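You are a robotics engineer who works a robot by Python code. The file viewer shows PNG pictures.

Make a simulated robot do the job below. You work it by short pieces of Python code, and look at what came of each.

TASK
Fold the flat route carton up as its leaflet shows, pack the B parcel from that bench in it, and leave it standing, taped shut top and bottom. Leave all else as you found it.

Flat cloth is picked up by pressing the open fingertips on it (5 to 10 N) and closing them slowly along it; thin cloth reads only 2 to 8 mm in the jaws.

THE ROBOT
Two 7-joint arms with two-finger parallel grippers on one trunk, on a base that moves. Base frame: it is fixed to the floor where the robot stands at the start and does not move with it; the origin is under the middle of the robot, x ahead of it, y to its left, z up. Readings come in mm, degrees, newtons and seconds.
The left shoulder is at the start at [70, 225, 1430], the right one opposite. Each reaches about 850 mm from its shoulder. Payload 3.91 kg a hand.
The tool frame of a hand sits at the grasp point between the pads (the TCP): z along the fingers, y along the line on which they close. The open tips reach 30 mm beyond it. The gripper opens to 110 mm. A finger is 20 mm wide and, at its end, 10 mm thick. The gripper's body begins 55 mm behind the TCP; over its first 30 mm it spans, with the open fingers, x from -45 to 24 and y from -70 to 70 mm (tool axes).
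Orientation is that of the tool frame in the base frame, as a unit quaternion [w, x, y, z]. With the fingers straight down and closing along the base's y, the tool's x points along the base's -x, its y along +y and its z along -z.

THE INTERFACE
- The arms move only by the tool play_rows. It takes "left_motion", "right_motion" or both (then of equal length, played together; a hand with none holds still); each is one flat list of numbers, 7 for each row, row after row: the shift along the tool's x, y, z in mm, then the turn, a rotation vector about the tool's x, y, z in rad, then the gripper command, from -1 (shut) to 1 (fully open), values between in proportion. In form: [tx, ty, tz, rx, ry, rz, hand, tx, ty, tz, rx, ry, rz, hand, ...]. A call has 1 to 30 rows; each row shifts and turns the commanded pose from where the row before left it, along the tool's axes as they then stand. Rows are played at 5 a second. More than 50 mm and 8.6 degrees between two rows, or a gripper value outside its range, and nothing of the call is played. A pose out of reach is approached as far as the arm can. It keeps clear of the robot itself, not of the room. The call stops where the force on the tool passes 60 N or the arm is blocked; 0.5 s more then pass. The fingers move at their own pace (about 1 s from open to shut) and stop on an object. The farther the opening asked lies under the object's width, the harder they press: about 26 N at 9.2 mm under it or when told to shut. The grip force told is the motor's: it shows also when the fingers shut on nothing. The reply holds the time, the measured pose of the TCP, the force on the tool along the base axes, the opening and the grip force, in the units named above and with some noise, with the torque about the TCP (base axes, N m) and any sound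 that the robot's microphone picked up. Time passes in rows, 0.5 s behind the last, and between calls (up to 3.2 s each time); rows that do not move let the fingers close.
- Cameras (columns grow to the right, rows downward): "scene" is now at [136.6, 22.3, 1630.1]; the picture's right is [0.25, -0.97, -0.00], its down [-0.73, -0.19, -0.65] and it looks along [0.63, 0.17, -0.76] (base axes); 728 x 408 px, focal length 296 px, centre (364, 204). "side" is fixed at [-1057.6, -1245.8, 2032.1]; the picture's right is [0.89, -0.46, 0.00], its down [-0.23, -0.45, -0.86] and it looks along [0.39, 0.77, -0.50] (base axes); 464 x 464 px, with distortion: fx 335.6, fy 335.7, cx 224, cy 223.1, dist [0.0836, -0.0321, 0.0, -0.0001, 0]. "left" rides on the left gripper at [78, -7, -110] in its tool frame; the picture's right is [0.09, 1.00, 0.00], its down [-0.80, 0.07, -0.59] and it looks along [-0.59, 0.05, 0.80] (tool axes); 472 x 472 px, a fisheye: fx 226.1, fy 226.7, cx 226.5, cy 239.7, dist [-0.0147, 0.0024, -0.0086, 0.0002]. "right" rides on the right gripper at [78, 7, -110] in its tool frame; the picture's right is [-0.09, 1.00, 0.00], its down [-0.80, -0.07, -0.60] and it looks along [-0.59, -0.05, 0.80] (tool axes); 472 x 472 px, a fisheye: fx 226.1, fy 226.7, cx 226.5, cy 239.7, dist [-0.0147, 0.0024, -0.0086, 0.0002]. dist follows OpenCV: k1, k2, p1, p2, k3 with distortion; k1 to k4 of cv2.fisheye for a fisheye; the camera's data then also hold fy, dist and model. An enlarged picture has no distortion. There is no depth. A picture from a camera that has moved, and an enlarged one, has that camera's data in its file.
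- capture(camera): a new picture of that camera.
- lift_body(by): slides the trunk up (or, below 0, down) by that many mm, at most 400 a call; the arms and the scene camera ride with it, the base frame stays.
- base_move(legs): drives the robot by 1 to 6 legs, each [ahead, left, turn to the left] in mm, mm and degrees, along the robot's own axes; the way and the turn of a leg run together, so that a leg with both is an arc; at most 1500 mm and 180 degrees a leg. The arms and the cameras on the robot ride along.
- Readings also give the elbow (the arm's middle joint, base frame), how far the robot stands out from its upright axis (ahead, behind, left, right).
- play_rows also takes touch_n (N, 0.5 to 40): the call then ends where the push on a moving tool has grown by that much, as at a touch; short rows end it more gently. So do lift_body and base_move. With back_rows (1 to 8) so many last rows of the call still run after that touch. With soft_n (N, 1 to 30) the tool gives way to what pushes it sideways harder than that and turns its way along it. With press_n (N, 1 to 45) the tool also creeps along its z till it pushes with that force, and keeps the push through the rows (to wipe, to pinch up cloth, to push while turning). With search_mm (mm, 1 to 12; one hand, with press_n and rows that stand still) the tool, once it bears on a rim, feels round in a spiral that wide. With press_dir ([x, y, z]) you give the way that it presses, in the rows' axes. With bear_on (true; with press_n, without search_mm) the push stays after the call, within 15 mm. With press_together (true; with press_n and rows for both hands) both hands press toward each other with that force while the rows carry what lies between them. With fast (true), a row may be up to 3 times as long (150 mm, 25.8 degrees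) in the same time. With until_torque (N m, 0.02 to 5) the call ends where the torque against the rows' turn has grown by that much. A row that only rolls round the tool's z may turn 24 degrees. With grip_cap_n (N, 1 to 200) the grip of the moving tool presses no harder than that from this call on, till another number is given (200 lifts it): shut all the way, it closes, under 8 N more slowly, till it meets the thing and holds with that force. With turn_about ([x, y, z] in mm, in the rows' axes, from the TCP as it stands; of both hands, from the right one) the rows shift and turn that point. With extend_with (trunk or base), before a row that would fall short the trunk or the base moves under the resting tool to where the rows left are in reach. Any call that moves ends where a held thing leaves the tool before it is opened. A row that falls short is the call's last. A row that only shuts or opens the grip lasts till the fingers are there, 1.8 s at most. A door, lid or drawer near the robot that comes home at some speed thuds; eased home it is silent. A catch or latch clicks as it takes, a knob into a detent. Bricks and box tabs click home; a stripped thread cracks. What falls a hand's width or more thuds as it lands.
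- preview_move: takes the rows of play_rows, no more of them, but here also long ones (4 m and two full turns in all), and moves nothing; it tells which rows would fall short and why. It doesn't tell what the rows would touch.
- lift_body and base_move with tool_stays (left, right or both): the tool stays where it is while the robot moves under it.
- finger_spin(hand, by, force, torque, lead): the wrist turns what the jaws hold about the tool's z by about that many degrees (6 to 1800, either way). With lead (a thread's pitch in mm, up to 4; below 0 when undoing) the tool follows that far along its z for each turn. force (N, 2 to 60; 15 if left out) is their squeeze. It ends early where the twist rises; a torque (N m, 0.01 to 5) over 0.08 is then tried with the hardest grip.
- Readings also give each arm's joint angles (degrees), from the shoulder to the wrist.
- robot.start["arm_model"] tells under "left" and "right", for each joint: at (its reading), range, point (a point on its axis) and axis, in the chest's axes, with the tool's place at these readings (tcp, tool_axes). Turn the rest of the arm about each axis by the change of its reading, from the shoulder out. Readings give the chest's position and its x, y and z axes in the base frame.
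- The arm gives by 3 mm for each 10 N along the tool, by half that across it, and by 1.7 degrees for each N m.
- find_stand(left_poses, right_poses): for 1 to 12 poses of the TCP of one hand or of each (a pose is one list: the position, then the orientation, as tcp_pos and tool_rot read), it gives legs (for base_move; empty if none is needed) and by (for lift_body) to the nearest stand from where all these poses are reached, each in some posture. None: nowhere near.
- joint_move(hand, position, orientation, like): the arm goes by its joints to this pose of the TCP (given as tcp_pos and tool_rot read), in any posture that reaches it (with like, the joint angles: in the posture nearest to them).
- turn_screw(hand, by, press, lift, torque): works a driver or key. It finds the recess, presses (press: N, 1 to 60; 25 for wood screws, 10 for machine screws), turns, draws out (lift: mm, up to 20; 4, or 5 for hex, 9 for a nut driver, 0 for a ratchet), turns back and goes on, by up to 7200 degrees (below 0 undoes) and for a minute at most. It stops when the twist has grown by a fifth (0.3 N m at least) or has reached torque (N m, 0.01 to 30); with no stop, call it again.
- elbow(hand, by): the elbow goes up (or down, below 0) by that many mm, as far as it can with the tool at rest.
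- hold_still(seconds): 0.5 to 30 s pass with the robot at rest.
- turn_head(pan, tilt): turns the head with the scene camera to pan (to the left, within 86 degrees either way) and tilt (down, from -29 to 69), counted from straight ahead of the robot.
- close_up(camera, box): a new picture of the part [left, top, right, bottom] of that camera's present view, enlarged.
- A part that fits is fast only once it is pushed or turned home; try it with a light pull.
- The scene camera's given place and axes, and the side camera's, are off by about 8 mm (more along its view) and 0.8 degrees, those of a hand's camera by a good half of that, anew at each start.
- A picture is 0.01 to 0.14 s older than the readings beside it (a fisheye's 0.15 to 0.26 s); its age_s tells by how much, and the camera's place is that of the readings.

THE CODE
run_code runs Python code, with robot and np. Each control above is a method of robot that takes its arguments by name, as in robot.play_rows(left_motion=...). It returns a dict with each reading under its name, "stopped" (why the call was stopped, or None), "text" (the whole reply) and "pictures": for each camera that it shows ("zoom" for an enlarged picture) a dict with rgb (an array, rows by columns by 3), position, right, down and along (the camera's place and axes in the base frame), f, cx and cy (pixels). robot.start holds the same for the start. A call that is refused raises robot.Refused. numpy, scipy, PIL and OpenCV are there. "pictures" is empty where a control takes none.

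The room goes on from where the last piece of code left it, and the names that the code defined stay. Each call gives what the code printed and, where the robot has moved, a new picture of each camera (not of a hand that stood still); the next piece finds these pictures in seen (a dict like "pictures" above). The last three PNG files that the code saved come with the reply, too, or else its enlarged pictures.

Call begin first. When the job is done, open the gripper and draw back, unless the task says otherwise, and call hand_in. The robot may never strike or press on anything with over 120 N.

Request:
begin()

```text
The code runs in /workdir/runs/start0.
time_s: 0.0
left_tcp_pos: [441.3, 285.1, 940.5]
left_tool_rot: [-0.001, 0.001, 1.0, 0.0]
left_force: [-0.2, -0.2, 0.7]
left_moment: [-0.01, -0.04, 0.01]
left_grip_width: 110.0
left_gripper_force: 0.0
left_joint angles: [-1.3, -0.4, 9.7, 95.0, -2.5, -93.5, -7.2]
left_elbow: [83.9, 226.7, 1130.8]
right_tcp_pos: [428.9, -112.6, 926.4]
right_tool_rot: [-0.001, 0.0, 1.0, 0.0]
right_force: [0.3, -1.1, -0.6]
right_moment: [0.02, -0.04, -0.01]
right_grip_width: 109.6
right_gripper_force: 0.1
right_joint angles: [-1.1, 0.5, -18.8, 92.4, 5.4, -91.1, 13.4]
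right_elbow: [82.2, -219.6, 1129.6]
trunk travel left (down, up): [-925.0, 15.0]
robot x, y, heading: [3.2, 0.6, -0.2]
stands out: [487.0, 265.0, 354.0, 283.0]
chest position: [4.4, 0.9, 1429.7]
chest axes: [[1.0, 0.0, -0.0028], [0.0, 1.0, -0.0005], [0.0028, 0.0005, 1.0]]
head pan, tilt: [14.7, 49.0]
at 0 s; pictures: scene, right, left, side
```

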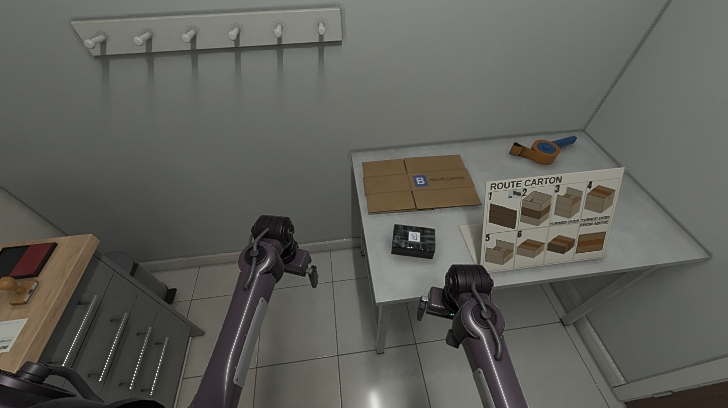

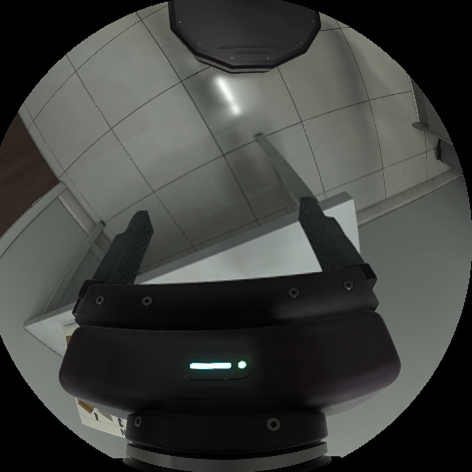

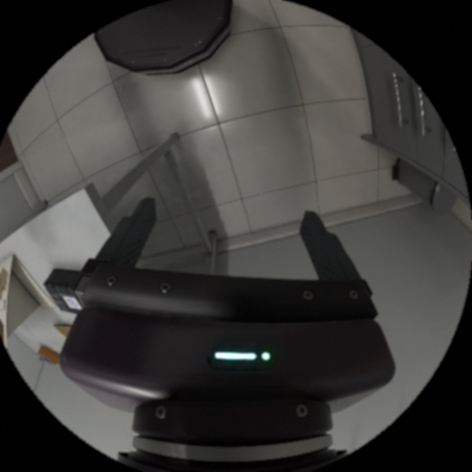

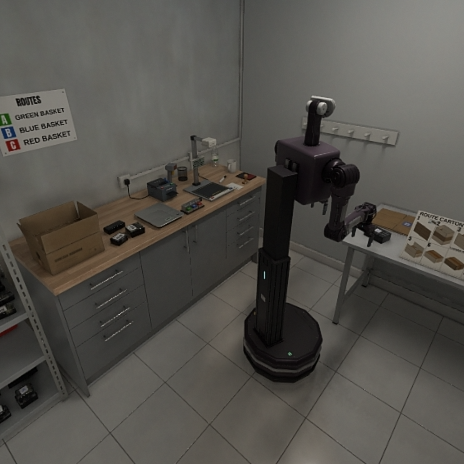

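```python
import json
from PIL import Image
print({k:(v if k not in('pictures','text') else '..') for k,v in robot.start.items()})
def save(p,name):
    Image.fromarray(p['rgb']).save(name)
r=robot.close_up(camera='scene',box=[470,160,640,280]); save(r['pictures']['zoom'],'a.png'); print(r['pictures']['zoom']['rgb'].shape)
r=robot.close_up(camera='scene',box=[350,140,500,270]); save(r['pictures']['zoom'],'b.png')
r=robot.close_up(camera='scene',box=[490,120,600,180]); save(r['pictures']['zoom'],'c.png')
```

```text
{'stopped': None, 'text': '..', 'time_s': 0.0, 'left_tcp_pos': [441.3, 285.1, 940.5], 'left_tool_rot': [-0.001, 0.001, 1.0, 0.0], 'left_force': [-0.2, -0.2, 0.7], 'left_moment': [-0.01, -0.04, 0.01], 'left_grip_width': 110.0, 'left_gripper_force': 0.0, 'left_joint angles': [-1.3, -0.4, 9.7, 95.0, -2.5, -93.5, -7.2], 'left_elbow': [83.9, 226.7, 1130.8], 'right_tcp_pos': [428.9, -112.6, 926.4], 'right_tool_rot': [-0.001, 0.0, 1.0, 0.0], 'right_force': [0.3, -1.1, -0.6], 'right_moment': [0.02, -0.04, -0.01], 'right_grip_width': 109.6, 'right_gripper_force': 0.1, 'right_joint angles': [-1.1, 0.5, -18.8, 92.4, 5.4, -91.1, 13.4], 'right_elbow': [82.2, -219.6, 1129.6], 'trunk travel left (down, up)': [-925.0, 15.0], 'robot x, y, heading': [3.2, 0.6, -0.2], 'stands out': [487.0, 265.0, 354.0, 283.0], 'chest position': [4.4, 0.9, 1429.7], 'chest axes': [[1.0, 0.0, -0.0028], [0.0, 1.0, -0.0005], [0.0028, 0.0005, 1.0]], 'head pan, tilt': [14.7, 49.0], 'pictures': '..', 'arm_model': {'left': {'at': [-1.34, -0.4, 9.71, 94.97, -2.53, -93.49, -7.2], 'range': [[-66.0, 170.0], [-23.0, 147.0], [-147.0, 147.0], [2.0, 144.0], [-84.0, 84.0], [-115.0, 115.0], [-172.0, 172.0]], 'point': [[66.0, 154.3, 0.5], [66.0, 224.3, 0.5], [64.1, 223.7, -89.5], [79.5, 225.7, -299.9], [361.1, 273.9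, -301.2], [435.4, 283.3, -296.3], [435.6, 283.3, -351.3]], 'axis': [[0.0, -1.0, -0.0005], [0.9998, 0.0, -0.0205], [0.0205, 0.0065, 0.9998], [0.1688, -0.9856, 0.003], [-0.065, -0.0081, 0.9979], [0.1253, -0.9921, 0.0001], [-0.0046, -0.0005, 1.0]], 'slides': [False, False, False, False, False, False, False], 'tcp': [436.2, 283.4, -486.3], 'tool_axes': [[-1.0, 0.0, -0.0046], [0.0, 1.0, 0.0005], [0.0046, 0.0005, -1.0]]}, 'right': {'at': [-1.13, 0.53, -18.77, 92.45, 5.4, -91.11, 13.37], 'range': [[-66.0, 170.0], [-23.0, 147.0], [-147.0, 147.0], [2.0, 144.0], [-84.0, 84.0], [-115.0, 115.0], [-172.0, 172.0]], 'point': [[66.0, -155.7, 0.3], [66.0, -225.7, 0.3], [64.4, -226.5, -89.7], [79.8, -221.9, -300.1], [350.0, -130.0, -313.2], [423.0, -112.7, -311.4], [423.2, -112.7, -366.4]], 'axis': [[0.0, -1.0, -0.0005], [-0.9999, 0.0, 0.0169], [-0.0169, -0.0087, -0.9998], [0.3219, -0.9468, 0.0028], [0.0235, 0.0051, -0.9997], [0.2313, -0.9729, 0.0005], [0.0047, 0.0006, -1.0]], 'slides': [False, False, False, False, False, False, False], 'tcp': [423.9, -112.6, -501.4], 'tool_axes': [[-1.0, -0.0001, -0.0047], [-0.0001, 1.0, 0.0006], [0.0047, 0.0006, -1.0]]}}}
(408, 728, 3)
at 0 s; pictures: a.png, b.png, c.png
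```

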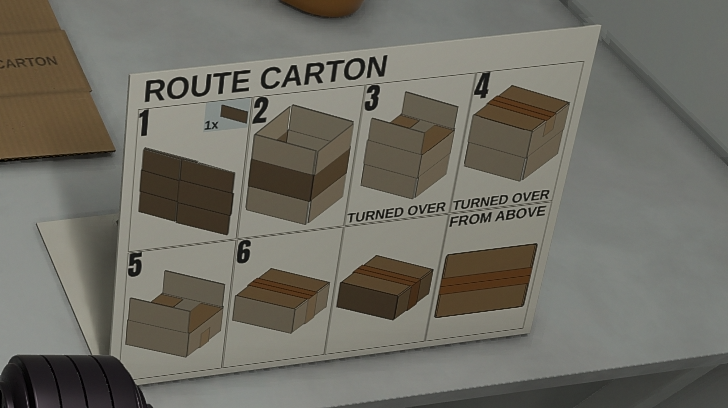

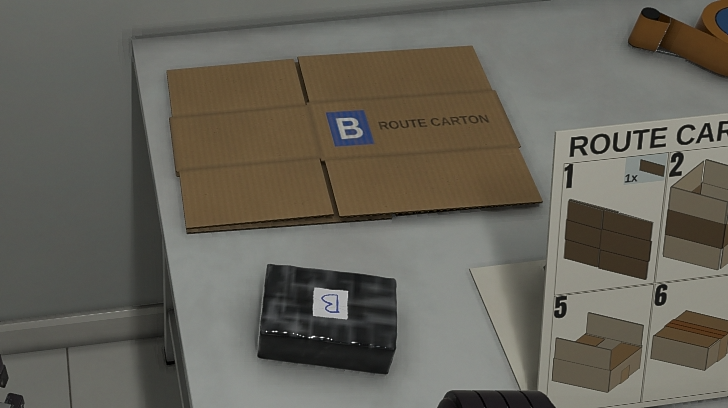

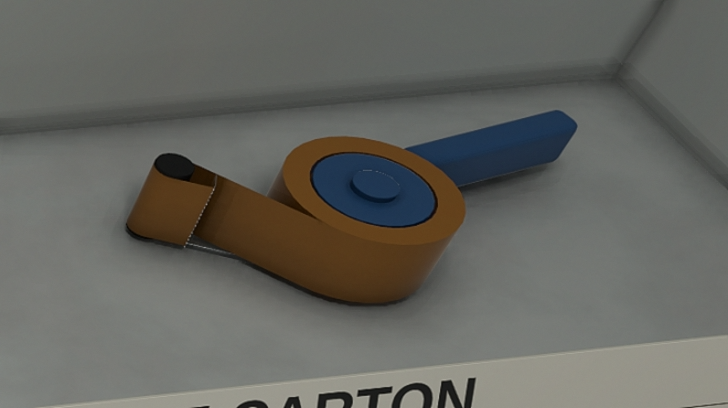

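```python
r=robot.close_up(camera='scene',box=[480,180,560,230]); save(r['pictures']['zoom'],'a.png')
r=robot.close_up(camera='scene',box=[545,175,625,230]); save(r['pictures']['zoom'],'b.png')
r=robot.close_up(camera='scene',box=[480,222,615,272]); save(r['pictures']['zoom'],'c.png')
```

```text
at 0 s; pictures: a.png, b.png, c.png
```

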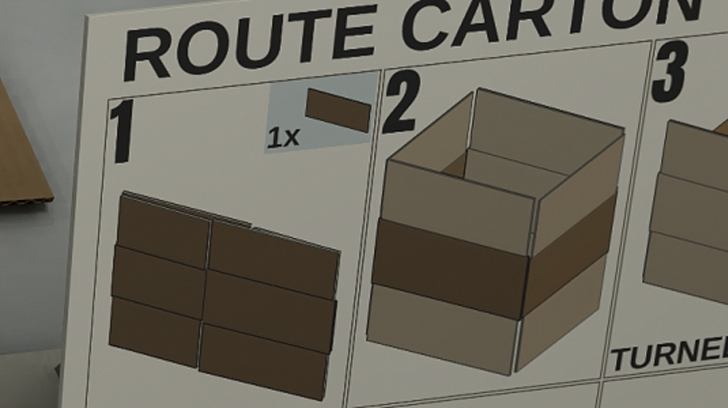

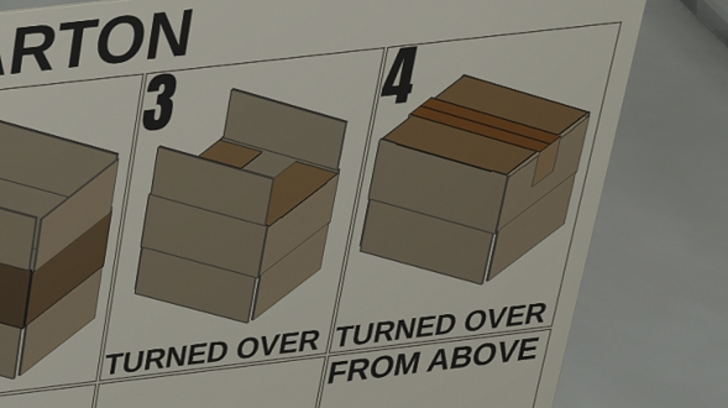

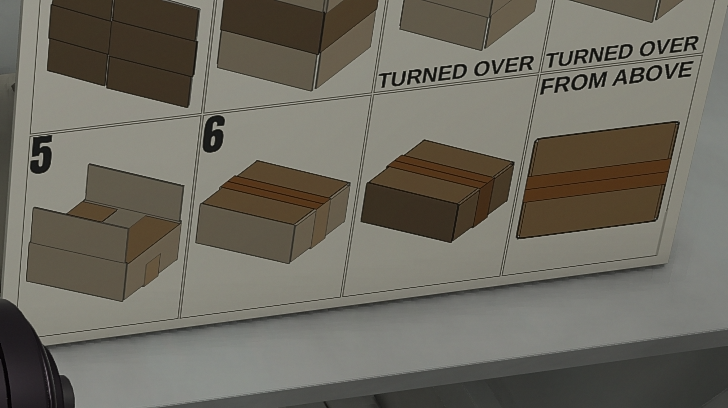

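```python
import cv2
from scipy.spatial.transform import Rotation as Rot
np.set_printoptions(precision=1,suppress=True,linewidth=200)
P0=robot.start['pictures']
print({k:{a:b for a,b in v.items() if a!='rgb'} for k,v in P0.items()})
def ray(p,u,v):
    fx=p['f']; fy=p.get('fy',fx)
    if p.get('dist') is not None and np.any(np.array(p.get('dist'))!=0):
        K=np.array([[fx,0,p['cx']],[0,fy,p['cy']],[0,0,1.]])
        pt=np.array([[[u,v]]],float)
        if 'fish' in str(p.get('model','')):
            xd=np.array([(u-p['cx'])/fx,(v-p['cy'])/fy]); td=np.linalg.norm(xd); k=p['dist']; t=td
            for i in range(30):
                t=td/(1+k[0]*t**2+k[1]*t**4+k[2]*t**6+k[3]*t**8)
            d=np.array([*(xd/max(td,1e-9)*np.sin(t)),np.cos(t)])
        else:
            x=cv2.undistortPoints(pt,K,np.array(p['dist'],float))[0,0]; d=np.array([x[0],x[1],1])
    else:
        d=np.array([(u-p['cx'])/fx,(v-p['cy'])/fy,1])
    w=d[0]*np.array(p['right'])+d[1]*np.array(p['down'])+d[2]*np.array(p['along'])
    return np.array(p['position'],float), w/np.linalg.norm(w)
def proj(p,X):
    X=np.array(X,float)-np.array(p['position']); c=np.array([X@np.array(p['right']),X@np.array(p['down']),X@np.array(p['along'])])
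    fx=p['f']; fy=p.get('fy',fx)
    if p.get('dist') is not None and np.any(np.array(p.get('dist'))!=0):
        k=p['dist']
        if 'fish' in str(p.get('model','')):
            r=np.hypot(c[0],c[1]); t=np.arctan2(r,c[2]); td=t*(1+k[0]*t**2+k[1]*t**4+k[2]*t**6+k[3]*t**8)
            x=c[:2]/max(r,1e-9)*td
        else:
            x=c[:2]/c[2]; r2=x@x; x=x*(1+k[0]*r2+k[1]*r2**2+k[4]*r2**3)
    else: x=c[:2]/c[2]
    return np.array([p['cx']+fx*x[0],p['cy']+fy*x[1]])
def onz(p,u,v,z):
    o,d=ray(p,u,v); return o+d*(z-o[2])/d[2]
def tri(*obs):
    A=np.zeros((3,3));b=np.zeros(3);rs=[]
    for p,u,v in obs:
        o,d=ray(p,u,v); M=np.eye(3)-np.outer(d,d); A+=M;b+=M@o;rs.append((o,d))
    X=np.linalg.solve(A,b)
    return X,[round(float(np.linalg.norm(np.cross(X-o,d))),1) for o,d in rs]
def zoom(cam,box,name=None):
    p=robot.close_up(camera=cam,box=[int(b) for b in box])['pictures']['zoom']
    if name: save(p,name)
    return p
Z0a=zoom('scene',[350,140,500,270]); Z0b=zoom('scene',[490,120,600,180]); Z0c=zoom('scene',[470,160,640,280])
r=robot.turn_head(pan=-20,tilt=45); print(r['text'])
Z0s=zoom('side',[344,180,464,300],'s.png')
```

```text
{'scene': {'position': array([ 136.6,   22.3, 1630.1]), 'right': array([ 0.3, -1. , -0. ]), 'down': array([-0.7, -0.2, -0.7]), 'along': array([ 0.6,  0.2, -0.8]), 'f': 296.2, 'cx': 364.0, 'cy': 204.0, 'age_s': 0.051}, 'right': {'position': array([ 351. , -105.1, 1035. ]), 'right': array([ 0.1,  1. , -0. ]), 'down': array([ 0.8, -0.1,  0.6]), 'along': array([ 0.6, -0.1, -0.8]), 'f': 226.1, 'cx': 226.5, 'cy': 239.7, 'fy': 226.7, 'dist': array([-0.,  0., -0.,  0.]), 'model': 'fisheye', 'age_s': 0.204}, 'left': {'position': array([ 363.4,  276.4, 1050.2]), 'right': array([-0.1,  1. , -0. ]), 'down': array([0.8, 0.1, 0.6]), 'along':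 array([ 0.6,  0.1, -0.8]), 'f': 226.1, 'cx': 226.5, 'cy': 239.7, 'fy': 226.7, 'dist': array([-0.,  0., -0.,  0.]), 'model': 'fisheye', 'age_s': 0.256}, 'side': {'position': array([-1057.6, -1245.8,  2032.1]), 'right': array([ 0.9, -0.5,  0. ]), 'down': array([-0.2, -0.4, -0.9]), 'along': array([ 0.4,  0.8, -0.5]), 'f': 335.6, 'cx': 224.0, 'cy': 223.1, 'fy': 335.7, 'dist': array([ 0.1, -0. ,  0. , -0. ,  0. ]), 'model': 'radial', 'age_s': 0.021}}
time_s: 1.4
left_tcp_pos: [441.3, 285.3, 940.6]
left_tool_rot: [-0.001, 0.001, 1.0, -0.001]
left_force: [-0.9, 0.2, -0.5]
left_moment: [-0.02, 0.01, 0.02]
left_grip_width: 110.0
left_gripper_force: 0.1
left_joint angles: [-1.3, -0.4, 9.8, 94.9, -2.5, -93.6, -7.2]
left_elbow: [83.9, 226.7, 1130.8]
right_tcp_pos: [429.0, -112.4, 926.8]
right_tool_rot: [-0.001, 0.0, 1.0, 0.0]
right_force: [-0.6, -0.2, 0.1]
right_moment: [0.01, 0.02, 0.01]
right_grip_width: 109.6
right_gripper_force: 0.0
right_joint angles: [-1.1, 0.5, -18.8, 92.4, 5.4, -91.2, 13.4]
right_elbow: [82.2, -219.6, 1129.6]
trunk travel left (down, up): [-925.0, 15.0]
robot x, y, heading: [3.2, 0.6, -0.2]
stands out: [487.0, 265.0, 355.0, 283.0]
chest position: [4.5, 0.9, 1429.7]
chest axes: [[1.0, 0.0, -0.0028], [0.0, 1.0, -0.0005], [0.0028, 0.0005, 1.0]]
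head pan, tilt: [-20.0, 45.0]
at 1 s; pictures: scene, side, s.png
```

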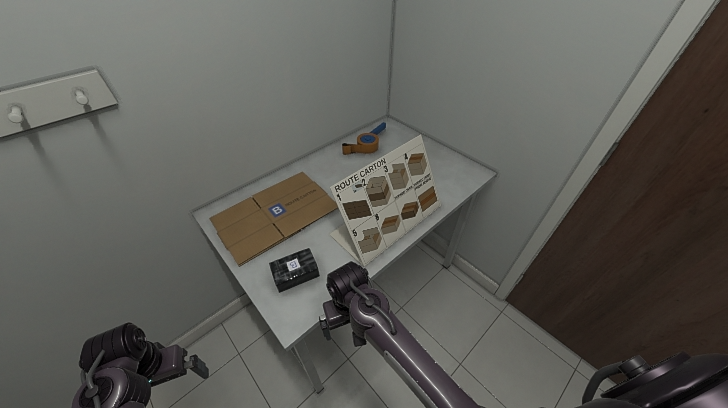

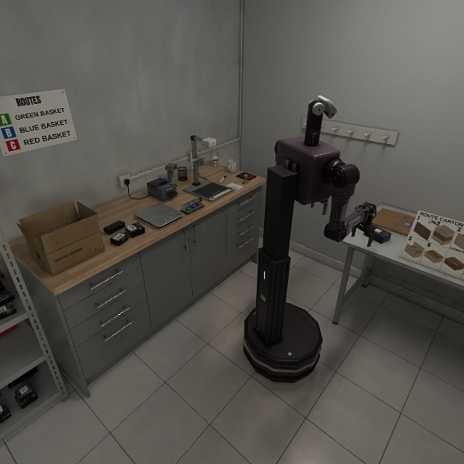

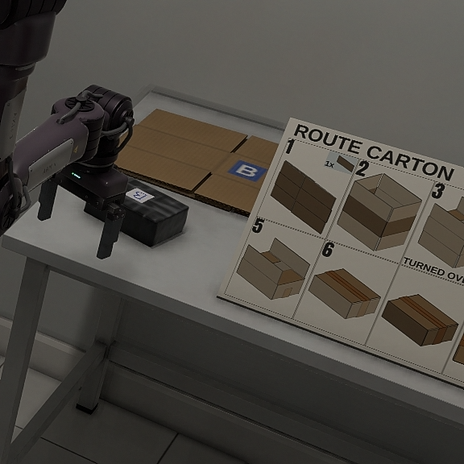

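```python
S0=P0['scene']; S1=seen['scene']
print(tri((Z0a,133,38),(Z0s,150,91)))
print(tri((S0,376,303),(Z0s,2,236)))
print('carton',tri((Z0a,167,69),(Z0s,155,109)), tri((Z0a,339,216),(Z0s,194,192)), tri((Z0a,298,57),(Z0s,247,135)))
print('leaflet',tri((Z0c,129,74),(Z0s,290,118)))
print('label',tri((Z0a,331,304),(Z0s,141,196)))
for z in (740,750,760):
  print(z,[onz(S0,*uv,z) for uv in [(376,303),(351,151),(583,129),(712,258)]])
  print('  carton',[onz(Z0a,*uv,z) for uv in [(167,69),(473,46),(541,202),(187,229)]])
```

```text
(array([1114.3,  325.7,  810.2]), [15.3, 15.3])
(array([480. ,  70.6, 803.7]), [7.6, 7.6])
carton (array([1058.6,  263.2,  812.5]), [13.5, 13.5]) (array([858.3,   4.8, 816. ]), [13.4, 13.4]) (array([1118.5,   98.9,  818.7]), [11.9, 11.9])
leaflet (array([ 793.6, -160.6, 1057.1]), [11.6, 11.6])
label (array([704.3,  -3.5, 856.7]), [12.9, 12.9])
740 [array([499.5,  79.3, 740. ]), array([1182.7,  359.5,  740. ]), array([1648.6, -731.6,  740. ]), array([ 945.5, -999.4,  740. ])]
  carton [array([1121. ,  288.6,  740. ]), array([1284.9, -135.6,  740. ]), array([ 996.1, -233.6,  740. ]), array([840.3, 188.4, 740. ])]
750 [array([495.5,  78.7, 750. ]), array([1170.9,  355.7,  750. ]), array([1631.6, -723.1,  750. ]), array([ 936.4, -987.9,  750. ])]
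  carton [array([1110. ,  285.6,  750. ]), array([1272. , -133.8,  750. ]), array([ 986.4, -230.7,  750. ]), array([832.4, 186.5, 750. ])]
760 [array([491.4,  78. , 760. ]), array([1159.2,  351.9,  760. ]), array([1614.6, -714.6,  760. ]), array([ 927.3, -976.4,  760. ])]
  carton [array([1098.9,  282.6,  760. ]), array([1259.1, -132. ,  760. ]), array([ 976.8, -227.9,  760. ]), array([824.5, 184.7, 760. ])]
at 1 s; pictures: none, as the robot has not moved
```

```python
zt=800
c=[onz(S0,*uv,zt) for uv in [(376,303),(351,151),(583,129),(712,258)]]
print(c)
e=c[1]-c[0]; print(np.degrees(np.arctan2(e[1],e[0])),np.linalg.norm(e)); e=c[3]-c[0]; print(np.degrees(np.arctan2(e[1],e[0]))+90,np.linalg.norm(e))
TH=22.4
RT=Rot.from_euler('z',TH,degrees=True).as_matrix(); OT=np.array([c[0][0],c[0][1],0.])
def T(X): return RT.T@(np.array(X,float)-OT)     # base -> bench frame (x into bench, y left)
def B(X): return RT@np.array(X,float)+OT
print('carton',[T(onz(Z0a,*uv,zt+8)) for uv in [(167,69),(298,57),(473,46),(541,202),(339,216),(187,229),(171,117),(178,170)]])
print('parcel',[T(onz(Z0a,*uv,zt+50)) for uv in [(267,264),(397,279),(395,348),(259,333)]])
print('leaflet',[T(onz(Z0c,*uv,zt)) for uv in [(37,222),(110,390),(528,334)]], T([793.6,-160.6,1057.1]))
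print('gun',[T(onz(Z0b,*uv,zt+50)) for uv in [(173,166),(375,185),(565,115)]])
print('robot',T([3,0,0]))
```

```text
[array([475.1,  75.5, 800. ]), array([1112.2,  336.8,  800. ]), array([1546.7, -680.8,  800. ]), array([ 890.9, -930.5,  800. ])]
22.30123569035988 688.603874983344
22.459140763711275 1088.5414129052567
carton [array([601.1, -39.2, 808. ]), array([ 601.5, -217.5,  808. ]), array([ 591.7, -459.1,  808. ]), array([ 310.7, -441.2,  808. ]), array([ 321.6, -202.3,  808. ]), array([326.1, -26. , 808. ]), array([509.7, -32.3, 808. ]), array([418. , -28.5, 808. ])]
parcel [array([234.5, -96.8, 850. ]), array([ 197.4, -226.1,  850. ]), array([ 117.3, -200. ,  850. ]), array([152. , -71.9, 850. ])]
leaflet [array([ 235.4, -330.7,  800. ]), array([  44.9, -331.5,  800. ]), array([  47.2, -743.3,  800. ])] [ 204.5 -339.6 1057.1]
gun [array([ 577.5, -690.3,  850. ]), array([ 542.2, -807.4,  850. ]), array([ 593.4, -969.3,  850. ])]
robot [-465.2  110.1    0. ]
at 1 s; pictures: none, as the robot has not moved
```

```python
lib=r'''
from scipy.spatial.transform import Slerp
ST={'last':None}
G={'left':1.0,'right':1.0}
def q2R(q): return Rot.from_quat([q[1],q[2],q[3],q[0]]).as_matrix()
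def R2q(R):
    q=Rot.from_matrix(R).as_quat(); return [float(q[3]),float(q[0]),float(q[1]),float(q[2])]
def upd(r):
    if 'left_tcp_pos' in r: ST['last']=r
    return r
def pose(h,r=None):
    r=r or ST['last']; return T(r[h+'_tcp_pos']), RT.T@q2R(r[h+'_tool_rot'])
def force(h,r=None):
    r=r or ST['last']; return RT.T@np.array(r[h+'_force'])
def unit(v): v=np.array(v,float); return v/np.linalg.norm(v)
def ori(z,y=None,x=None):
    z=unit(z)
    if y is not None:
        y=np.array(y,float); y=unit(y-z*(y@z)); x=np.cross(y,z)
    else:
        x=np.array(x,float); x=unit(x-z*(x@z)); y=np.cross(z,x)
    return np.stack([x,y,z],1)
def rot(ax,deg): return Rot.from_rotvec(unit(ax)*np.radians(deg)).as_matrix()
DOWN=ori([0,0,-1],y=[0,1,0])
def gw(w): return float(np.clip(w/55-1,-1,1))
def show(r=None,hs=('left','right')):
    r=r or ST['last']
    for h in hs:
        p,R=pose(h,r)
        print(h,'p',p,'z',np.round(R[:,2],2).tolist(),'y',np.round(R[:,1],2).tolist(),'F',force(h,r),'M',np.round(RT.T@np.array(r[h+'_moment']),2).tolist(),'w',r[h+'_grip_width'],'gf',r[h+'_gripper_force'],'q',np.round(r[h+'_joint angles']).astype(int).tolist())
    extra=[l for l in r['text'].split('\n') if not any(l.startswith(k) for k in ('time_s','left_','right_','trunk travel','robot x','stands out','chest','head pan'))]
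    if r.get('stopped') or extra: print('   !!',r.get('stopped'),extra)
def nseg(a,b,step,ang):
    d=np.linalg.norm(b[0]-a[0]); t=np.degrees(Rot.from_matrix(a[1].T@b[1]).magnitude())
    return max(1,int(np.ceil(max(d/step,t/ang)-1e-6)))
def interp(a,b,n):
    rv=Rot.from_matrix(a[1].T@b[1]).as_rotvec()
    return [(a[0]+(b[0]-a[0])*i/n, a[1]@Rot.from_rotvec(rv*i/n).as_matrix()) for i in range(1,n+1)]
def mkrows(start,ps,gs):
    out=[];p,R=start
    for (p2,R2),g in zip(ps,gs):
        out.append([*(R.T@(p2-p)),*Rot.from_matrix(R.T@R2).as_rotvec(),g]); p,R=p2,R2
    return [[float(x) for x in r] for r in out]
def go(left=None,right=None,step=30,ang=7,hold=0,quiet=False,preview=False,**kw):
    # each: list of waypoints (pos or None, R or None[, width]) in the bench frame; same count for both hands
    W={h:(w if isinstance(w,list) else [w]) for h,w in (('left',left),('right',right)) if w is not None}
    cur={h:pose(h) for h in W}; start=dict(cur); ps={h:[] for h in W}; gs={h:[] for h in W}; g=dict(G)
    for i in range(len(next(iter(W.values())))):
        tg={}
        for h in W:
            w=W[h][i]; tg[h]=(cur[h][0] if w[0] is None else np.array(w[0],float), cur[h][1] if w[1] is None else w[1])
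            if len(w)>2 and w[2] is not None: g[h]=gw(w[2])
        n=max(nseg(cur[h],tg[h],step,ang) for h in W)
        for h in W:
            ps[h]+=interp(cur[h],tg[h],n); gs[h]+=[g[h]]*n; cur[h]=tg[h]
    for h in W:
        ps[h]+=[cur[h]]*hold; gs[h]+=[g[h]]*hold
    rows={h:mkrows(start[h],ps[h],gs[h]) for h in W}
    N=len(next(iter(rows.values())))
    if preview:
        r=robot.preview_move(**{h+'_motion':sum(rows[h][:30],[]) for h in W}); print(r['text']); return r
    for i in range(0,N,30):
        r=upd(robot.play_rows(**{h+'_motion':sum(rows[h][i:i+30],[]) for h in W},**kw))
        for h in W: G[h]=rows[h][min(i+30,N)-1][6]
        if r.get('stopped'): break
    if not quiet or r.get('stopped'): show(r,tuple(W))
    return r
def mv(h,p=None,R=None,w=None,**kw): return go(**{h:(p,R,w)},**kw)
def rel(h,d,R=None,w=None,**kw): return mv(h,pose(h)[0]+np.array(d,float),R,w,**kw)
def grip(h,w,n=2,quiet=False,**kw):
    G[h]=gw(w); r=upd(robot.play_rows(**{h+'_motion':[0,0,0,0,0,0,G[h]]*n},**kw))
    if not quiet: show(r,(h,))
    return r
def jm(h,p,R,like=None):
    kw={} if like is None else {'like':[float(x) for x in like]}
    r=upd(robot.joint_move(hand=h,position=[float(x) for x in B(p)],orientation=R2q(RT@R),**kw)); show(r,(h,)); return r
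def where():
    r=ST['last']; x,y,a=r['robot x, y, heading']; return T([x,y,0])[:2], a-TH, r['chest position'][2]
def drive(x,y,a,**kw):
    p,h,_=where(); d=np.array([x,y])-p; c,s=np.cos(np.radians(h)),np.sin(np.radians(h))
    r=upd(robot.base_move(legs=[[float(c*d[0]+s*d[1]),float(-s*d[0]+c*d[1]),float(a-h)]],**kw)); print('at',where(),r.get('stopped')); return r
def cap(cam,name=None):
    p=robot.capture(camera=cam)['pictures'][cam]
    if name: save(p,name)
    return p
def pj(p,X): return proj(p,B(X))
def oz(p,u,v,z): return T(onz(p,u,v,z))
def tr(*o):
    X,e=tri(*o); return T(X),e
def onplane(p,u,v,P,n):
    o,d=ray(p,u,v); o=T(o); d=RT.T@d; n=np.array(n,float); return o+d*((np.array(P,float)-o)@n)/(d@n)
def look(X,cam='scene',half=60,name='z.png'):
    p=cap(cam); u,v=pj(p,X); H,Wd=p['rgb'].shape[:2]; hh=half*H/Wd
    u=np.clip(u,half,Wd-half); v=np.clip(v,hh,H-hh)
    return zoom(cam,[u-half,v-hh,u+half,v+hh],name)
'''
exec(lib); open('lib.py','w').write(lib)
upd(robot.hold_still(seconds=0.5)); show()
R0=RT.T@q2R([0,0,1,0])
go(left=(T([400,260,1150]),R0),right=(T([400,-260,1150]),R0))
print(where())
```

```text
left p [ 48.7 206.9 940.7] z [-0.0, -0.0, -1.0] y [0.38, 0.92, -0.0] F [-0.8 -0.1 -0.1] M [0.02, 0.04, -0.01] w 110.0 gf 0.1 q [-1, 0, 10, 95, -2, -94, -7]
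right p [-114.2 -156.1  926.8] z [-0.0, 0.0, -1.0] y [0.38, 0.92, 0.0] F [-0.5  0.   0.3] M [-0.01, 0.03, 0.04] w 109.6 gf 0.1 q [-1, 0, -19, 92, 5, -91, 13]
left p [ 41.8 204.5 965.6] z [-0.0, -0.0, -1.0] y [0.38, 0.92, -0.0] F [-0.6  0.6  0.2] M [0.04, 0.01, 0.0] w 110.0 gf 0.1 q [-1, 5, -2, 98, 35, -98, -33]
right p [-134.9 -183.2  976.9] z [-0.0, 0.0, -1.0] y [0.38, 0.92, 0.0] F [-0.3 -0.3 -0.5] M [-0.02, 0.01, -0.02] w 109.6 gf 0.1 q [-4, -5, -4, 102, -29, -100, 32]
   !! None ["left hand out of reach, approached as far as the arm can: row 2 (row 2: the arm would meet the robot's body; short by 24.0 mm and 0.0 degrees)", "left joints allow a turn about the tool's z of: [210.0, 0.0]", "right joints allow a turn about the tool's z of: [210.0, 0.0]"]
(array([-464.8,  110.6]), -22.599999999999998, 1429.8)
at 5 s; pictures: scene, right, left, side
```

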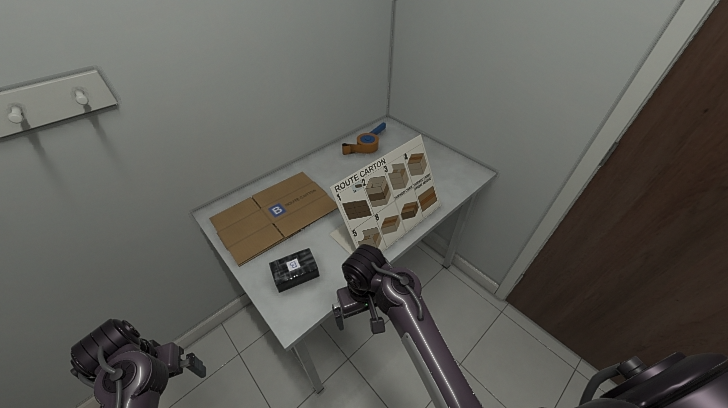

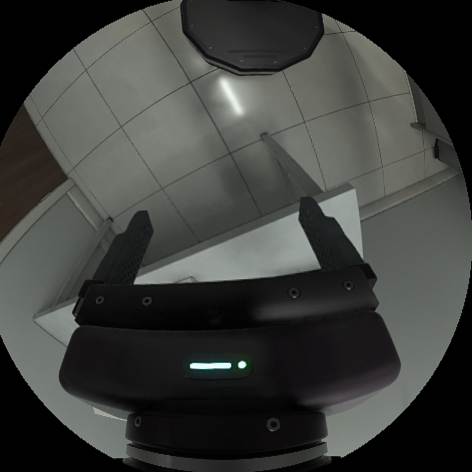

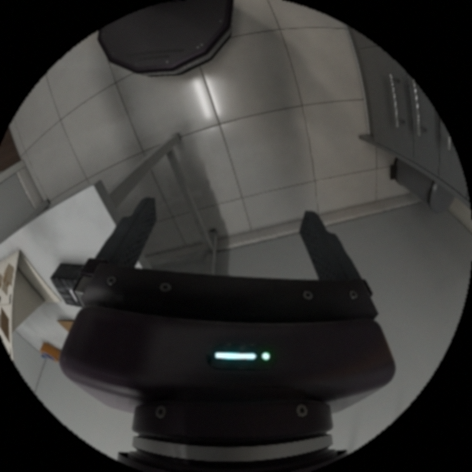

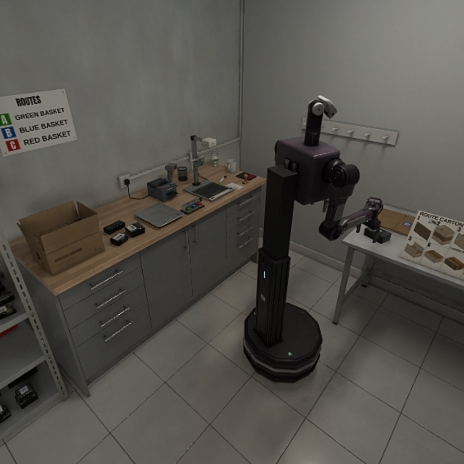

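```python
lib2=r'''
from scipy.optimize import least_squares
AM=robot.start['arm_model']
def fkc(h,q):
    m=AM[h]; R=np.eye(3); t=np.zeros(3); pts=[]
    for i in range(7):
        a=unit(m['axis'][i]); p=np.array(m['point'][i]); pts.append(R@p+t)
        Ri=Rot.from_rotvec(a*np.radians(q[i]-m['at'][i])).as_matrix()
        t=R@(p-Ri@p)+t; R=R@Ri
    return R@np.array(m['tcp'])+t, R@np.array(m['tool_axes']).T, np.array(pts)
def chest(stand=None):
    if stand is None:
        p,a,z=where(); stand=(p[0],p[1],a,z)
    return np.array([stand[0],stand[1],stand[3]]), rot([0,0,1],stand[2])
def fk(h,q,stand=None):
    c,Rc=chest(stand); p,R,pts=fkc(h,q); return c+Rc@p, Rc@R, c+pts@Rc.T
def ik(h,p,R,stand=None,q0=None,tries=6,margin=3):
    c,Rc=chest(stand); pc=Rc.T@(np.array(p,float)-c); Rr=Rc.T@R
    rg=np.array(AM[h]['range']); lo=rg[:,0]+margin; hi=rg[:,1]-margin; lo[1]=max(lo[1],0); mid=(lo+hi)/2; mid[1]=25; mid[0]=20
    def f(q,w,ref):
        a,b,_=fkc(h,q); return np.r_[(a-pc),Rot.from_matrix(b.T@Rr).as_rotvec()*300,w*(q-ref)/(hi-lo)]
    sols=[]; rs=np.random.RandomState(0)
    for k in range(tries):
        s=np.clip(np.array(q0,float),lo+.01,hi-.01) if (q0 is not None and k==0) else (np.clip(mid+rs.randn(7)*(hi-lo)*0.25*(k>0),lo+1,hi-1))
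        ref=s if (q0 is not None and k==0) else mid
        o=least_squares(f,s,bounds=(lo,hi),args=(3,ref),max_nfev=60)
        e=np.linalg.norm(o.fun[:6]); sols.append((e,o.x))
        if q0 is not None and k==0 and e<1: return e,o.x
    ok=[s for s in sols if s[0]<1]
    if ok: return min(ok,key=lambda s:np.sum(((s[1]-mid)/(hi-lo))**2))
    return min(sols,key=lambda s:s[0])
'''
exec(lib2); open('lib2.py','w').write(lib2)
for h in ('left','right'):
    print(fk(h,ST['last'][h+'_joint angles'])[0],pose(h)[0])
Rf=RT.T@rot([0,1,0],-50)@q2R([0,0,1,0])
print(Rf[:,2])
go(left=(T([500,270,1130]),Rf),right=(T([480,-260,1130]),Rf),preview=True)
```

```text
[ 39.5 203.5 967.7] [ 41.8 204.5 965.6]
[-136.6 -183.1  978.4] [-134.9 -183.2  976.9]
[ 0.7 -0.3 -0.6]
left hand would fall short: row 5 (row 5: the arm would meet the robot's body; short by 15.0 mm and 4.0 degrees; another posture of the arm reaches the last pose; with extend_with the robot looks for a place from which the rows are in reach)
at 5 s; pictures: scene, side
```

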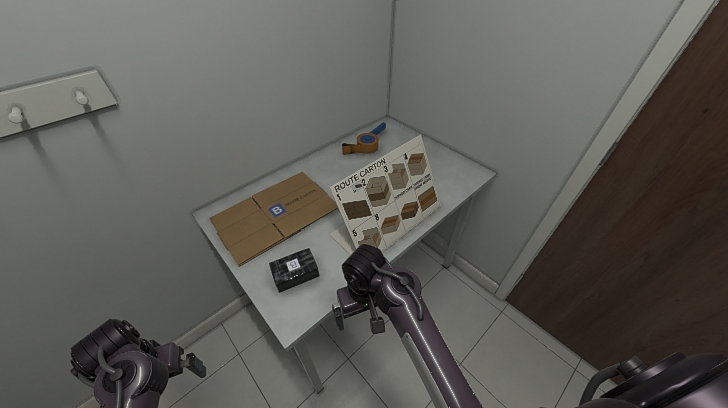

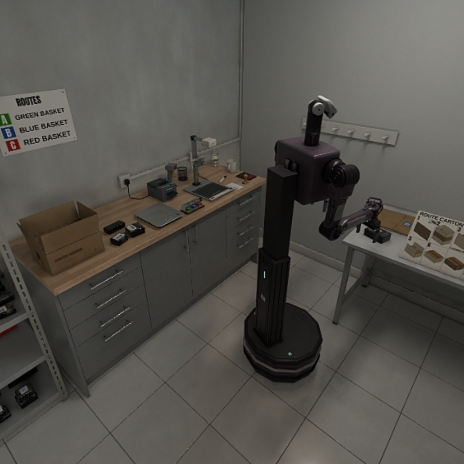

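```python
for h,y in (('left',270),('right',-270)):
    p=T([520,y,1140]); e,q=ik(h,p,Rf); print(e,q,fk(h,q)[2][3])
    jm(h,p,Rf,like=q)
print(ST['last']['stands out'])
```

```text
0.014337113032368612 [ -8.7  18.2   8.4 122.6 -34.  -59.4  41.5] [-301.2  390.4 1146.5]
left p [ 114.9  162.2 1140.3] z [0.7, -0.29, -0.65] y [0.38, 0.93, -0.0] F [ 0.3 -1.1 -0.1] M [-0.01, 0.02, -0.01] w 110.0 gf 0.1 q [-9, 18, 9, 123, -35, -60, 42]
0.014115306951847659 [ -8.3  18.    7.8 122.3 -33.4 -59.5  40.7] [-546.4 -203.  1146.3]
right p [ -90.9 -337.8 1140.4] z [0.71, -0.29, -0.64] y [0.38, 0.93, 0.0] F [0.5 0.2 0.3] M [0.02, 0.02, -0.01] w 109.6 gf 0.0 q [-9, 19, 9, 123, -35, -59, 43]
[550.0, 265.0, 382.0, 386.0]
at 9 s; pictures: scene, right, left, side
```

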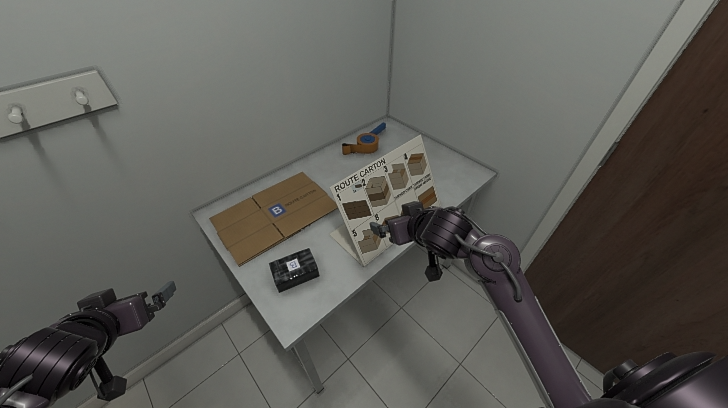

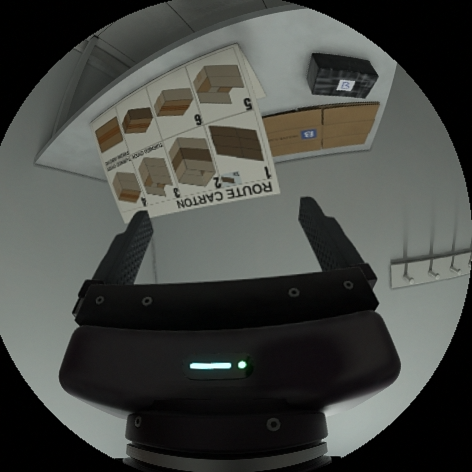

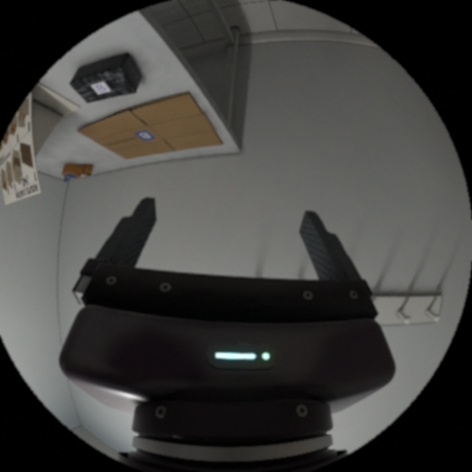

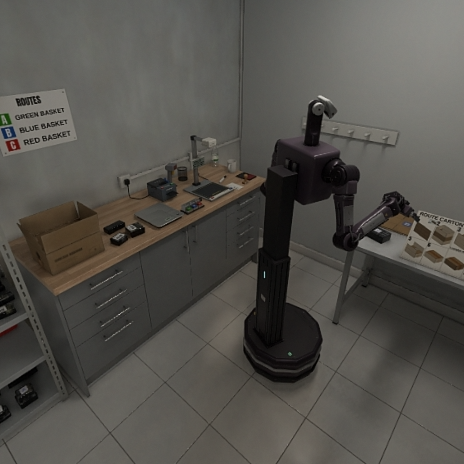

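```python
drive(-480,-200,0)
upd(robot.turn_head(pan=0,tilt=48))
Zc1=look([460,-240,805],half=100,name='a.png')
drive(-280,-600,0)
upd(robot.turn_head(pan=-15,tilt=45))
Zg1=look([570,-830,830],half=60,name='b.png')
```

```text
at (array([-421.3, -190.4]), 0.10000000000000142, 1430.4) None
at (array([-280.7, -605.7]), -0.1999999999999993, 1430.8) None
at 17 s; pictures: scene, right, left, side, a.png, b.png
```

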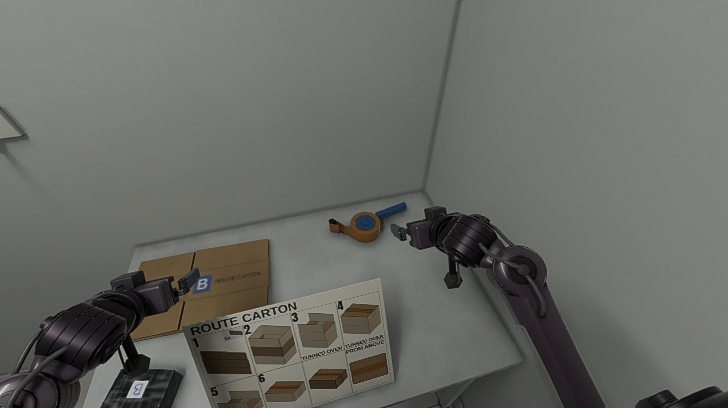

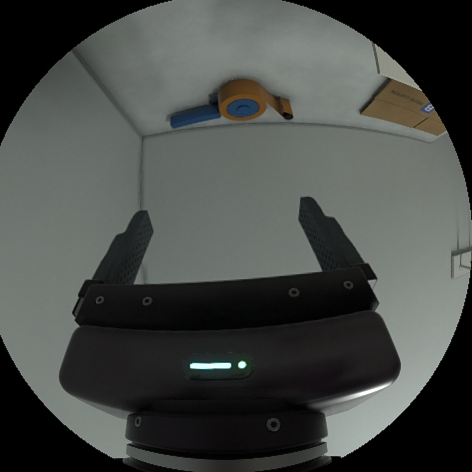

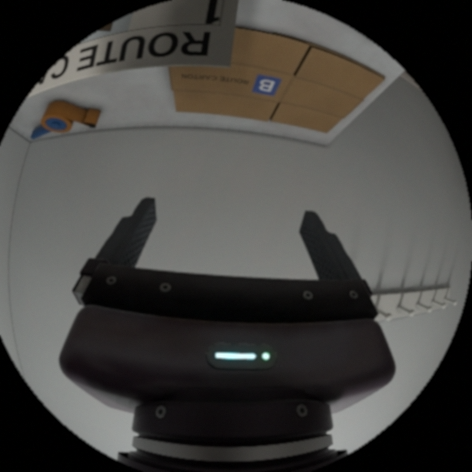

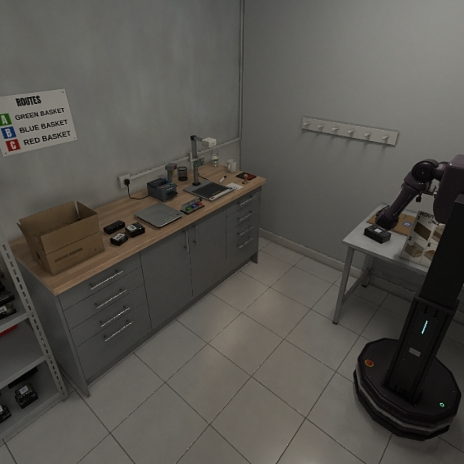

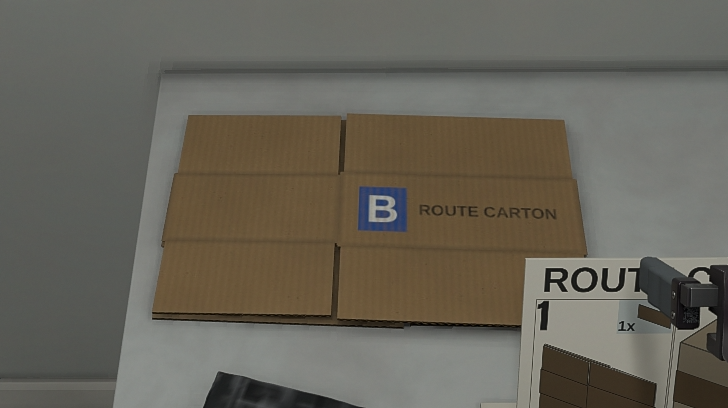

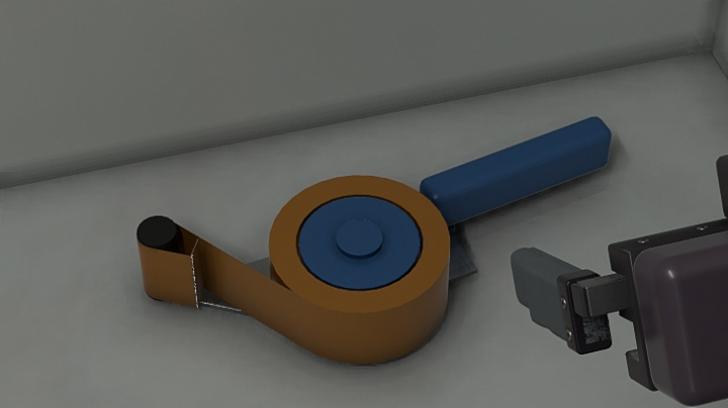

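```python
lib3=r'''
def drive(x,y,a=None,**kw):
    p,h,_=where(); a=h if a is None else a
    d=np.array([x,y])-p; c,s=np.cos(np.radians(h)),np.sin(np.radians(h))
    legs=[]
    if np.linalg.norm(d)>2: legs.append([float(c*d[0]+s*d[1]),float(-s*d[0]+c*d[1]),0.])
    if abs(a-h)>0.3: legs.append([0.,0.,float(a-h)])
    r=upd(robot.base_move(legs=legs,**kw)); print('at',where(),r.get('stopped')); return r
LEAF={'y':(-745,-330)}
def clear(h,q,stand=None):
    p,R,pts=fk(h,q,stand); out={}
    S=[(pts[1]+(pts[3]-pts[1])*t,60) for t in np.linspace(0,1,6)]+[(pts[3]+(pts[4]-pts[3])*t,50) for t in np.linspace(0,1,8)]+[(pts[5],50),(pts[6],45),(p+R@[0,0,-100],45),(p+R@[0,50,-70],30),(p+R@[0,-50,-70],30),(p+R@[82,0,-115],25),(p+R@[0,0,15],15)]
    dl=[];dt=[];dw=[]
    for X,rad in S:
        y=np.clip(X[1],*LEAF['y']); a=np.array([46,y,800.]); b=np.array([205,y,1057.]); t=np.clip((X-a)@(b-a)/((b-a)@(b-a)),0,1)
        dl.append(np.linalg.norm(X-a-t*(b-a))-rad)
        c=np.array([np.clip(X[0],0,690),np.clip(X[1],-1090,0),np.clip(X[2],740,800)]); dt.append(np.linalg.norm(X-c)-rad)
        dw.append(min(695-X[0],X[1]+1100)-rad)
    return dict(leaf=int(min(dl)),table=int(min(dt)),wall=int(min(dw)))
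def chk(h,p,R,stand=None,q0=None):
    e,q=ik(h,p,R,stand,q0); print(h,np.array(p,float),'err',round(e,1),np.round(q).astype(int).tolist(),'elbow',fk(h,q,stand)[2][3],clear(h,q,stand)); return q
def qn(h): return ST['last'][h+'_joint angles']
'''
exec(lib3); open('lib3.py','w').write(lib3)
Rv=rot([0,1,0],-25)@DOWN
q=chk('right',[520,-780,980],Rv,q0=qn('right'))
go(right=([520,-780,980],Rv),preview=True)
```

```text
right [ 520. -780.  980.] err 51.7 [60, 0, -20, 12, -15, -41, 27] elbow [  55.2 -825.7 1300.5] {'leaf': 126, 'table': 170, 'wall': 196}
right hand would fall short: row 11, 12 (row 11: the arm is stretched; short by 13.0 mm and 1.0 degrees; the last pose is in reach with the trunk moved by -200.0 mm; with extend_with the robot looks for a place from which the rows are in reach)
at 17 s; pictures: scene, side
```

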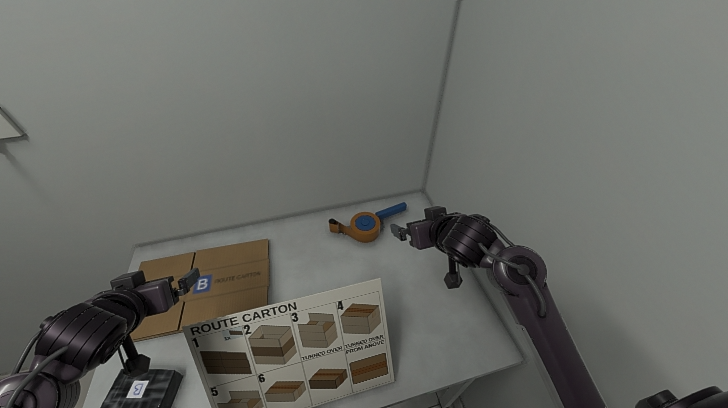

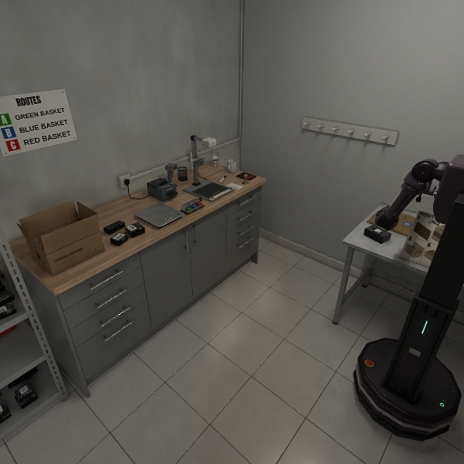

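```python
from PIL import ImageDraw
def overlay(p,pts,name,scale=2,lines=(),crop=None):
    im=Image.fromarray(p['rgb']).resize((p['rgb'].shape[1]*scale,p['rgb'].shape[0]*scale),Image.LANCZOS); d=ImageDraw.Draw(im)
    for i,X in enumerate(pts):
        u,v=(pj(p,X)+0.5)*scale; d.ellipse([u-2,v-2,u+2,v+2],fill=(255,0,0)); d.text((u+4,v-4),str(i),fill=(255,255,0))
    for a,b in lines:
        L=[tuple((pj(p,np.array(a,float)+(np.array(b,float)-np.array(a,float))*t)+0.5)*scale) for t in np.linspace(0,1,12)]; d.line(L,fill=(0,255,0))
    if crop: im=im.crop([c*scale for c in crop])
    im.save(name)
pts=[T([x,y,z]) for z in (300,750) for x,y in ((0,-80),(-100,-80),(-200,-80),(100,-80))]
p=dict(P0['side']); p['rgb']=np.clip(p['rgb'].astype(float)*2.2,0,255).astype(np.uint8)
overlay(p,pts,'a.png',scale=4,crop=(220,130,380,390))
```

```text
at 17 s; pictures: a.png
```

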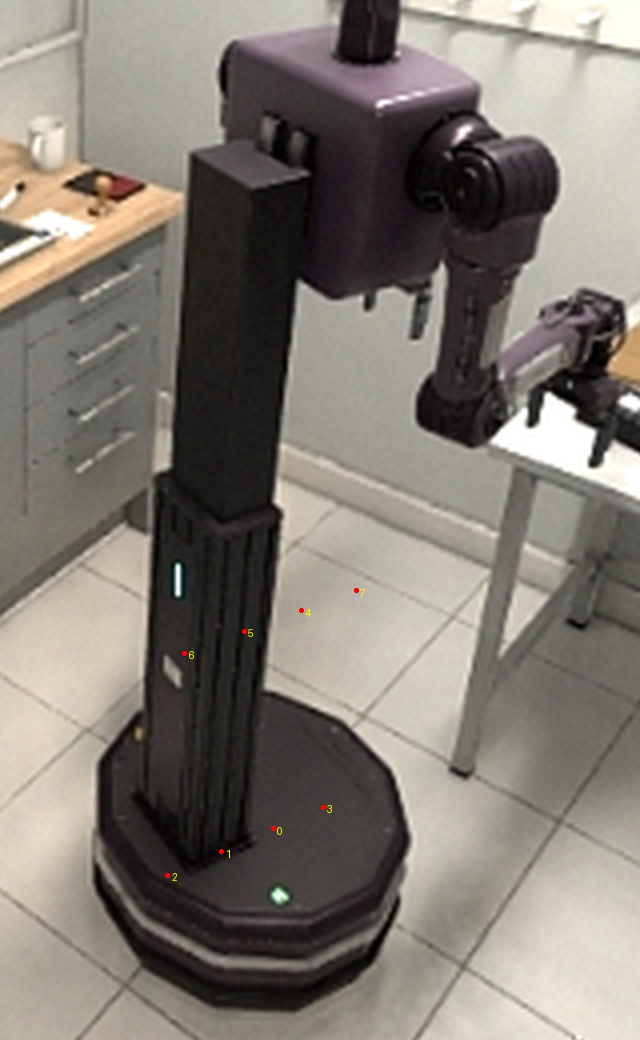

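```python
drive(-110,-600,0)
q=chk('right',[520,-780,980],Rv,q0=qn('right'))
mv('right',[520,-780,980],Rv)
print(clear('right',qn('right')))
g1=cap('right')
Zg2=look([570,-800,830],'right',half=110,name='a.png')
```

```text
at (array([-108. , -604.6]), -0.29999999999999716, 1430.1) None
right [ 520. -780.  980.] err 0.0 [25, 10, -17, 70, -23, -65, 39] elbow [  98.  -877.7 1169.1] {'leaf': 103, 'table': 151, 'wall': 153}
right p [ 516.9 -779.5  980.7] z [0.42, 0.0, -0.91] y [0.0, 1.0, 0.0] F [0.1 0.2 0.3] M [0.03, 0.02, 0.0] w 109.6 gf 0.0 q [22, 10, -15, 73, -23, -66, 38]
   !! None ["right joints allow a turn about the tool's z of: [100.0, -320.0]"]
{'leaf': 103, 'table': 156, 'wall': 160}
at 21 s; pictures: scene, right, left, side, a.png
```

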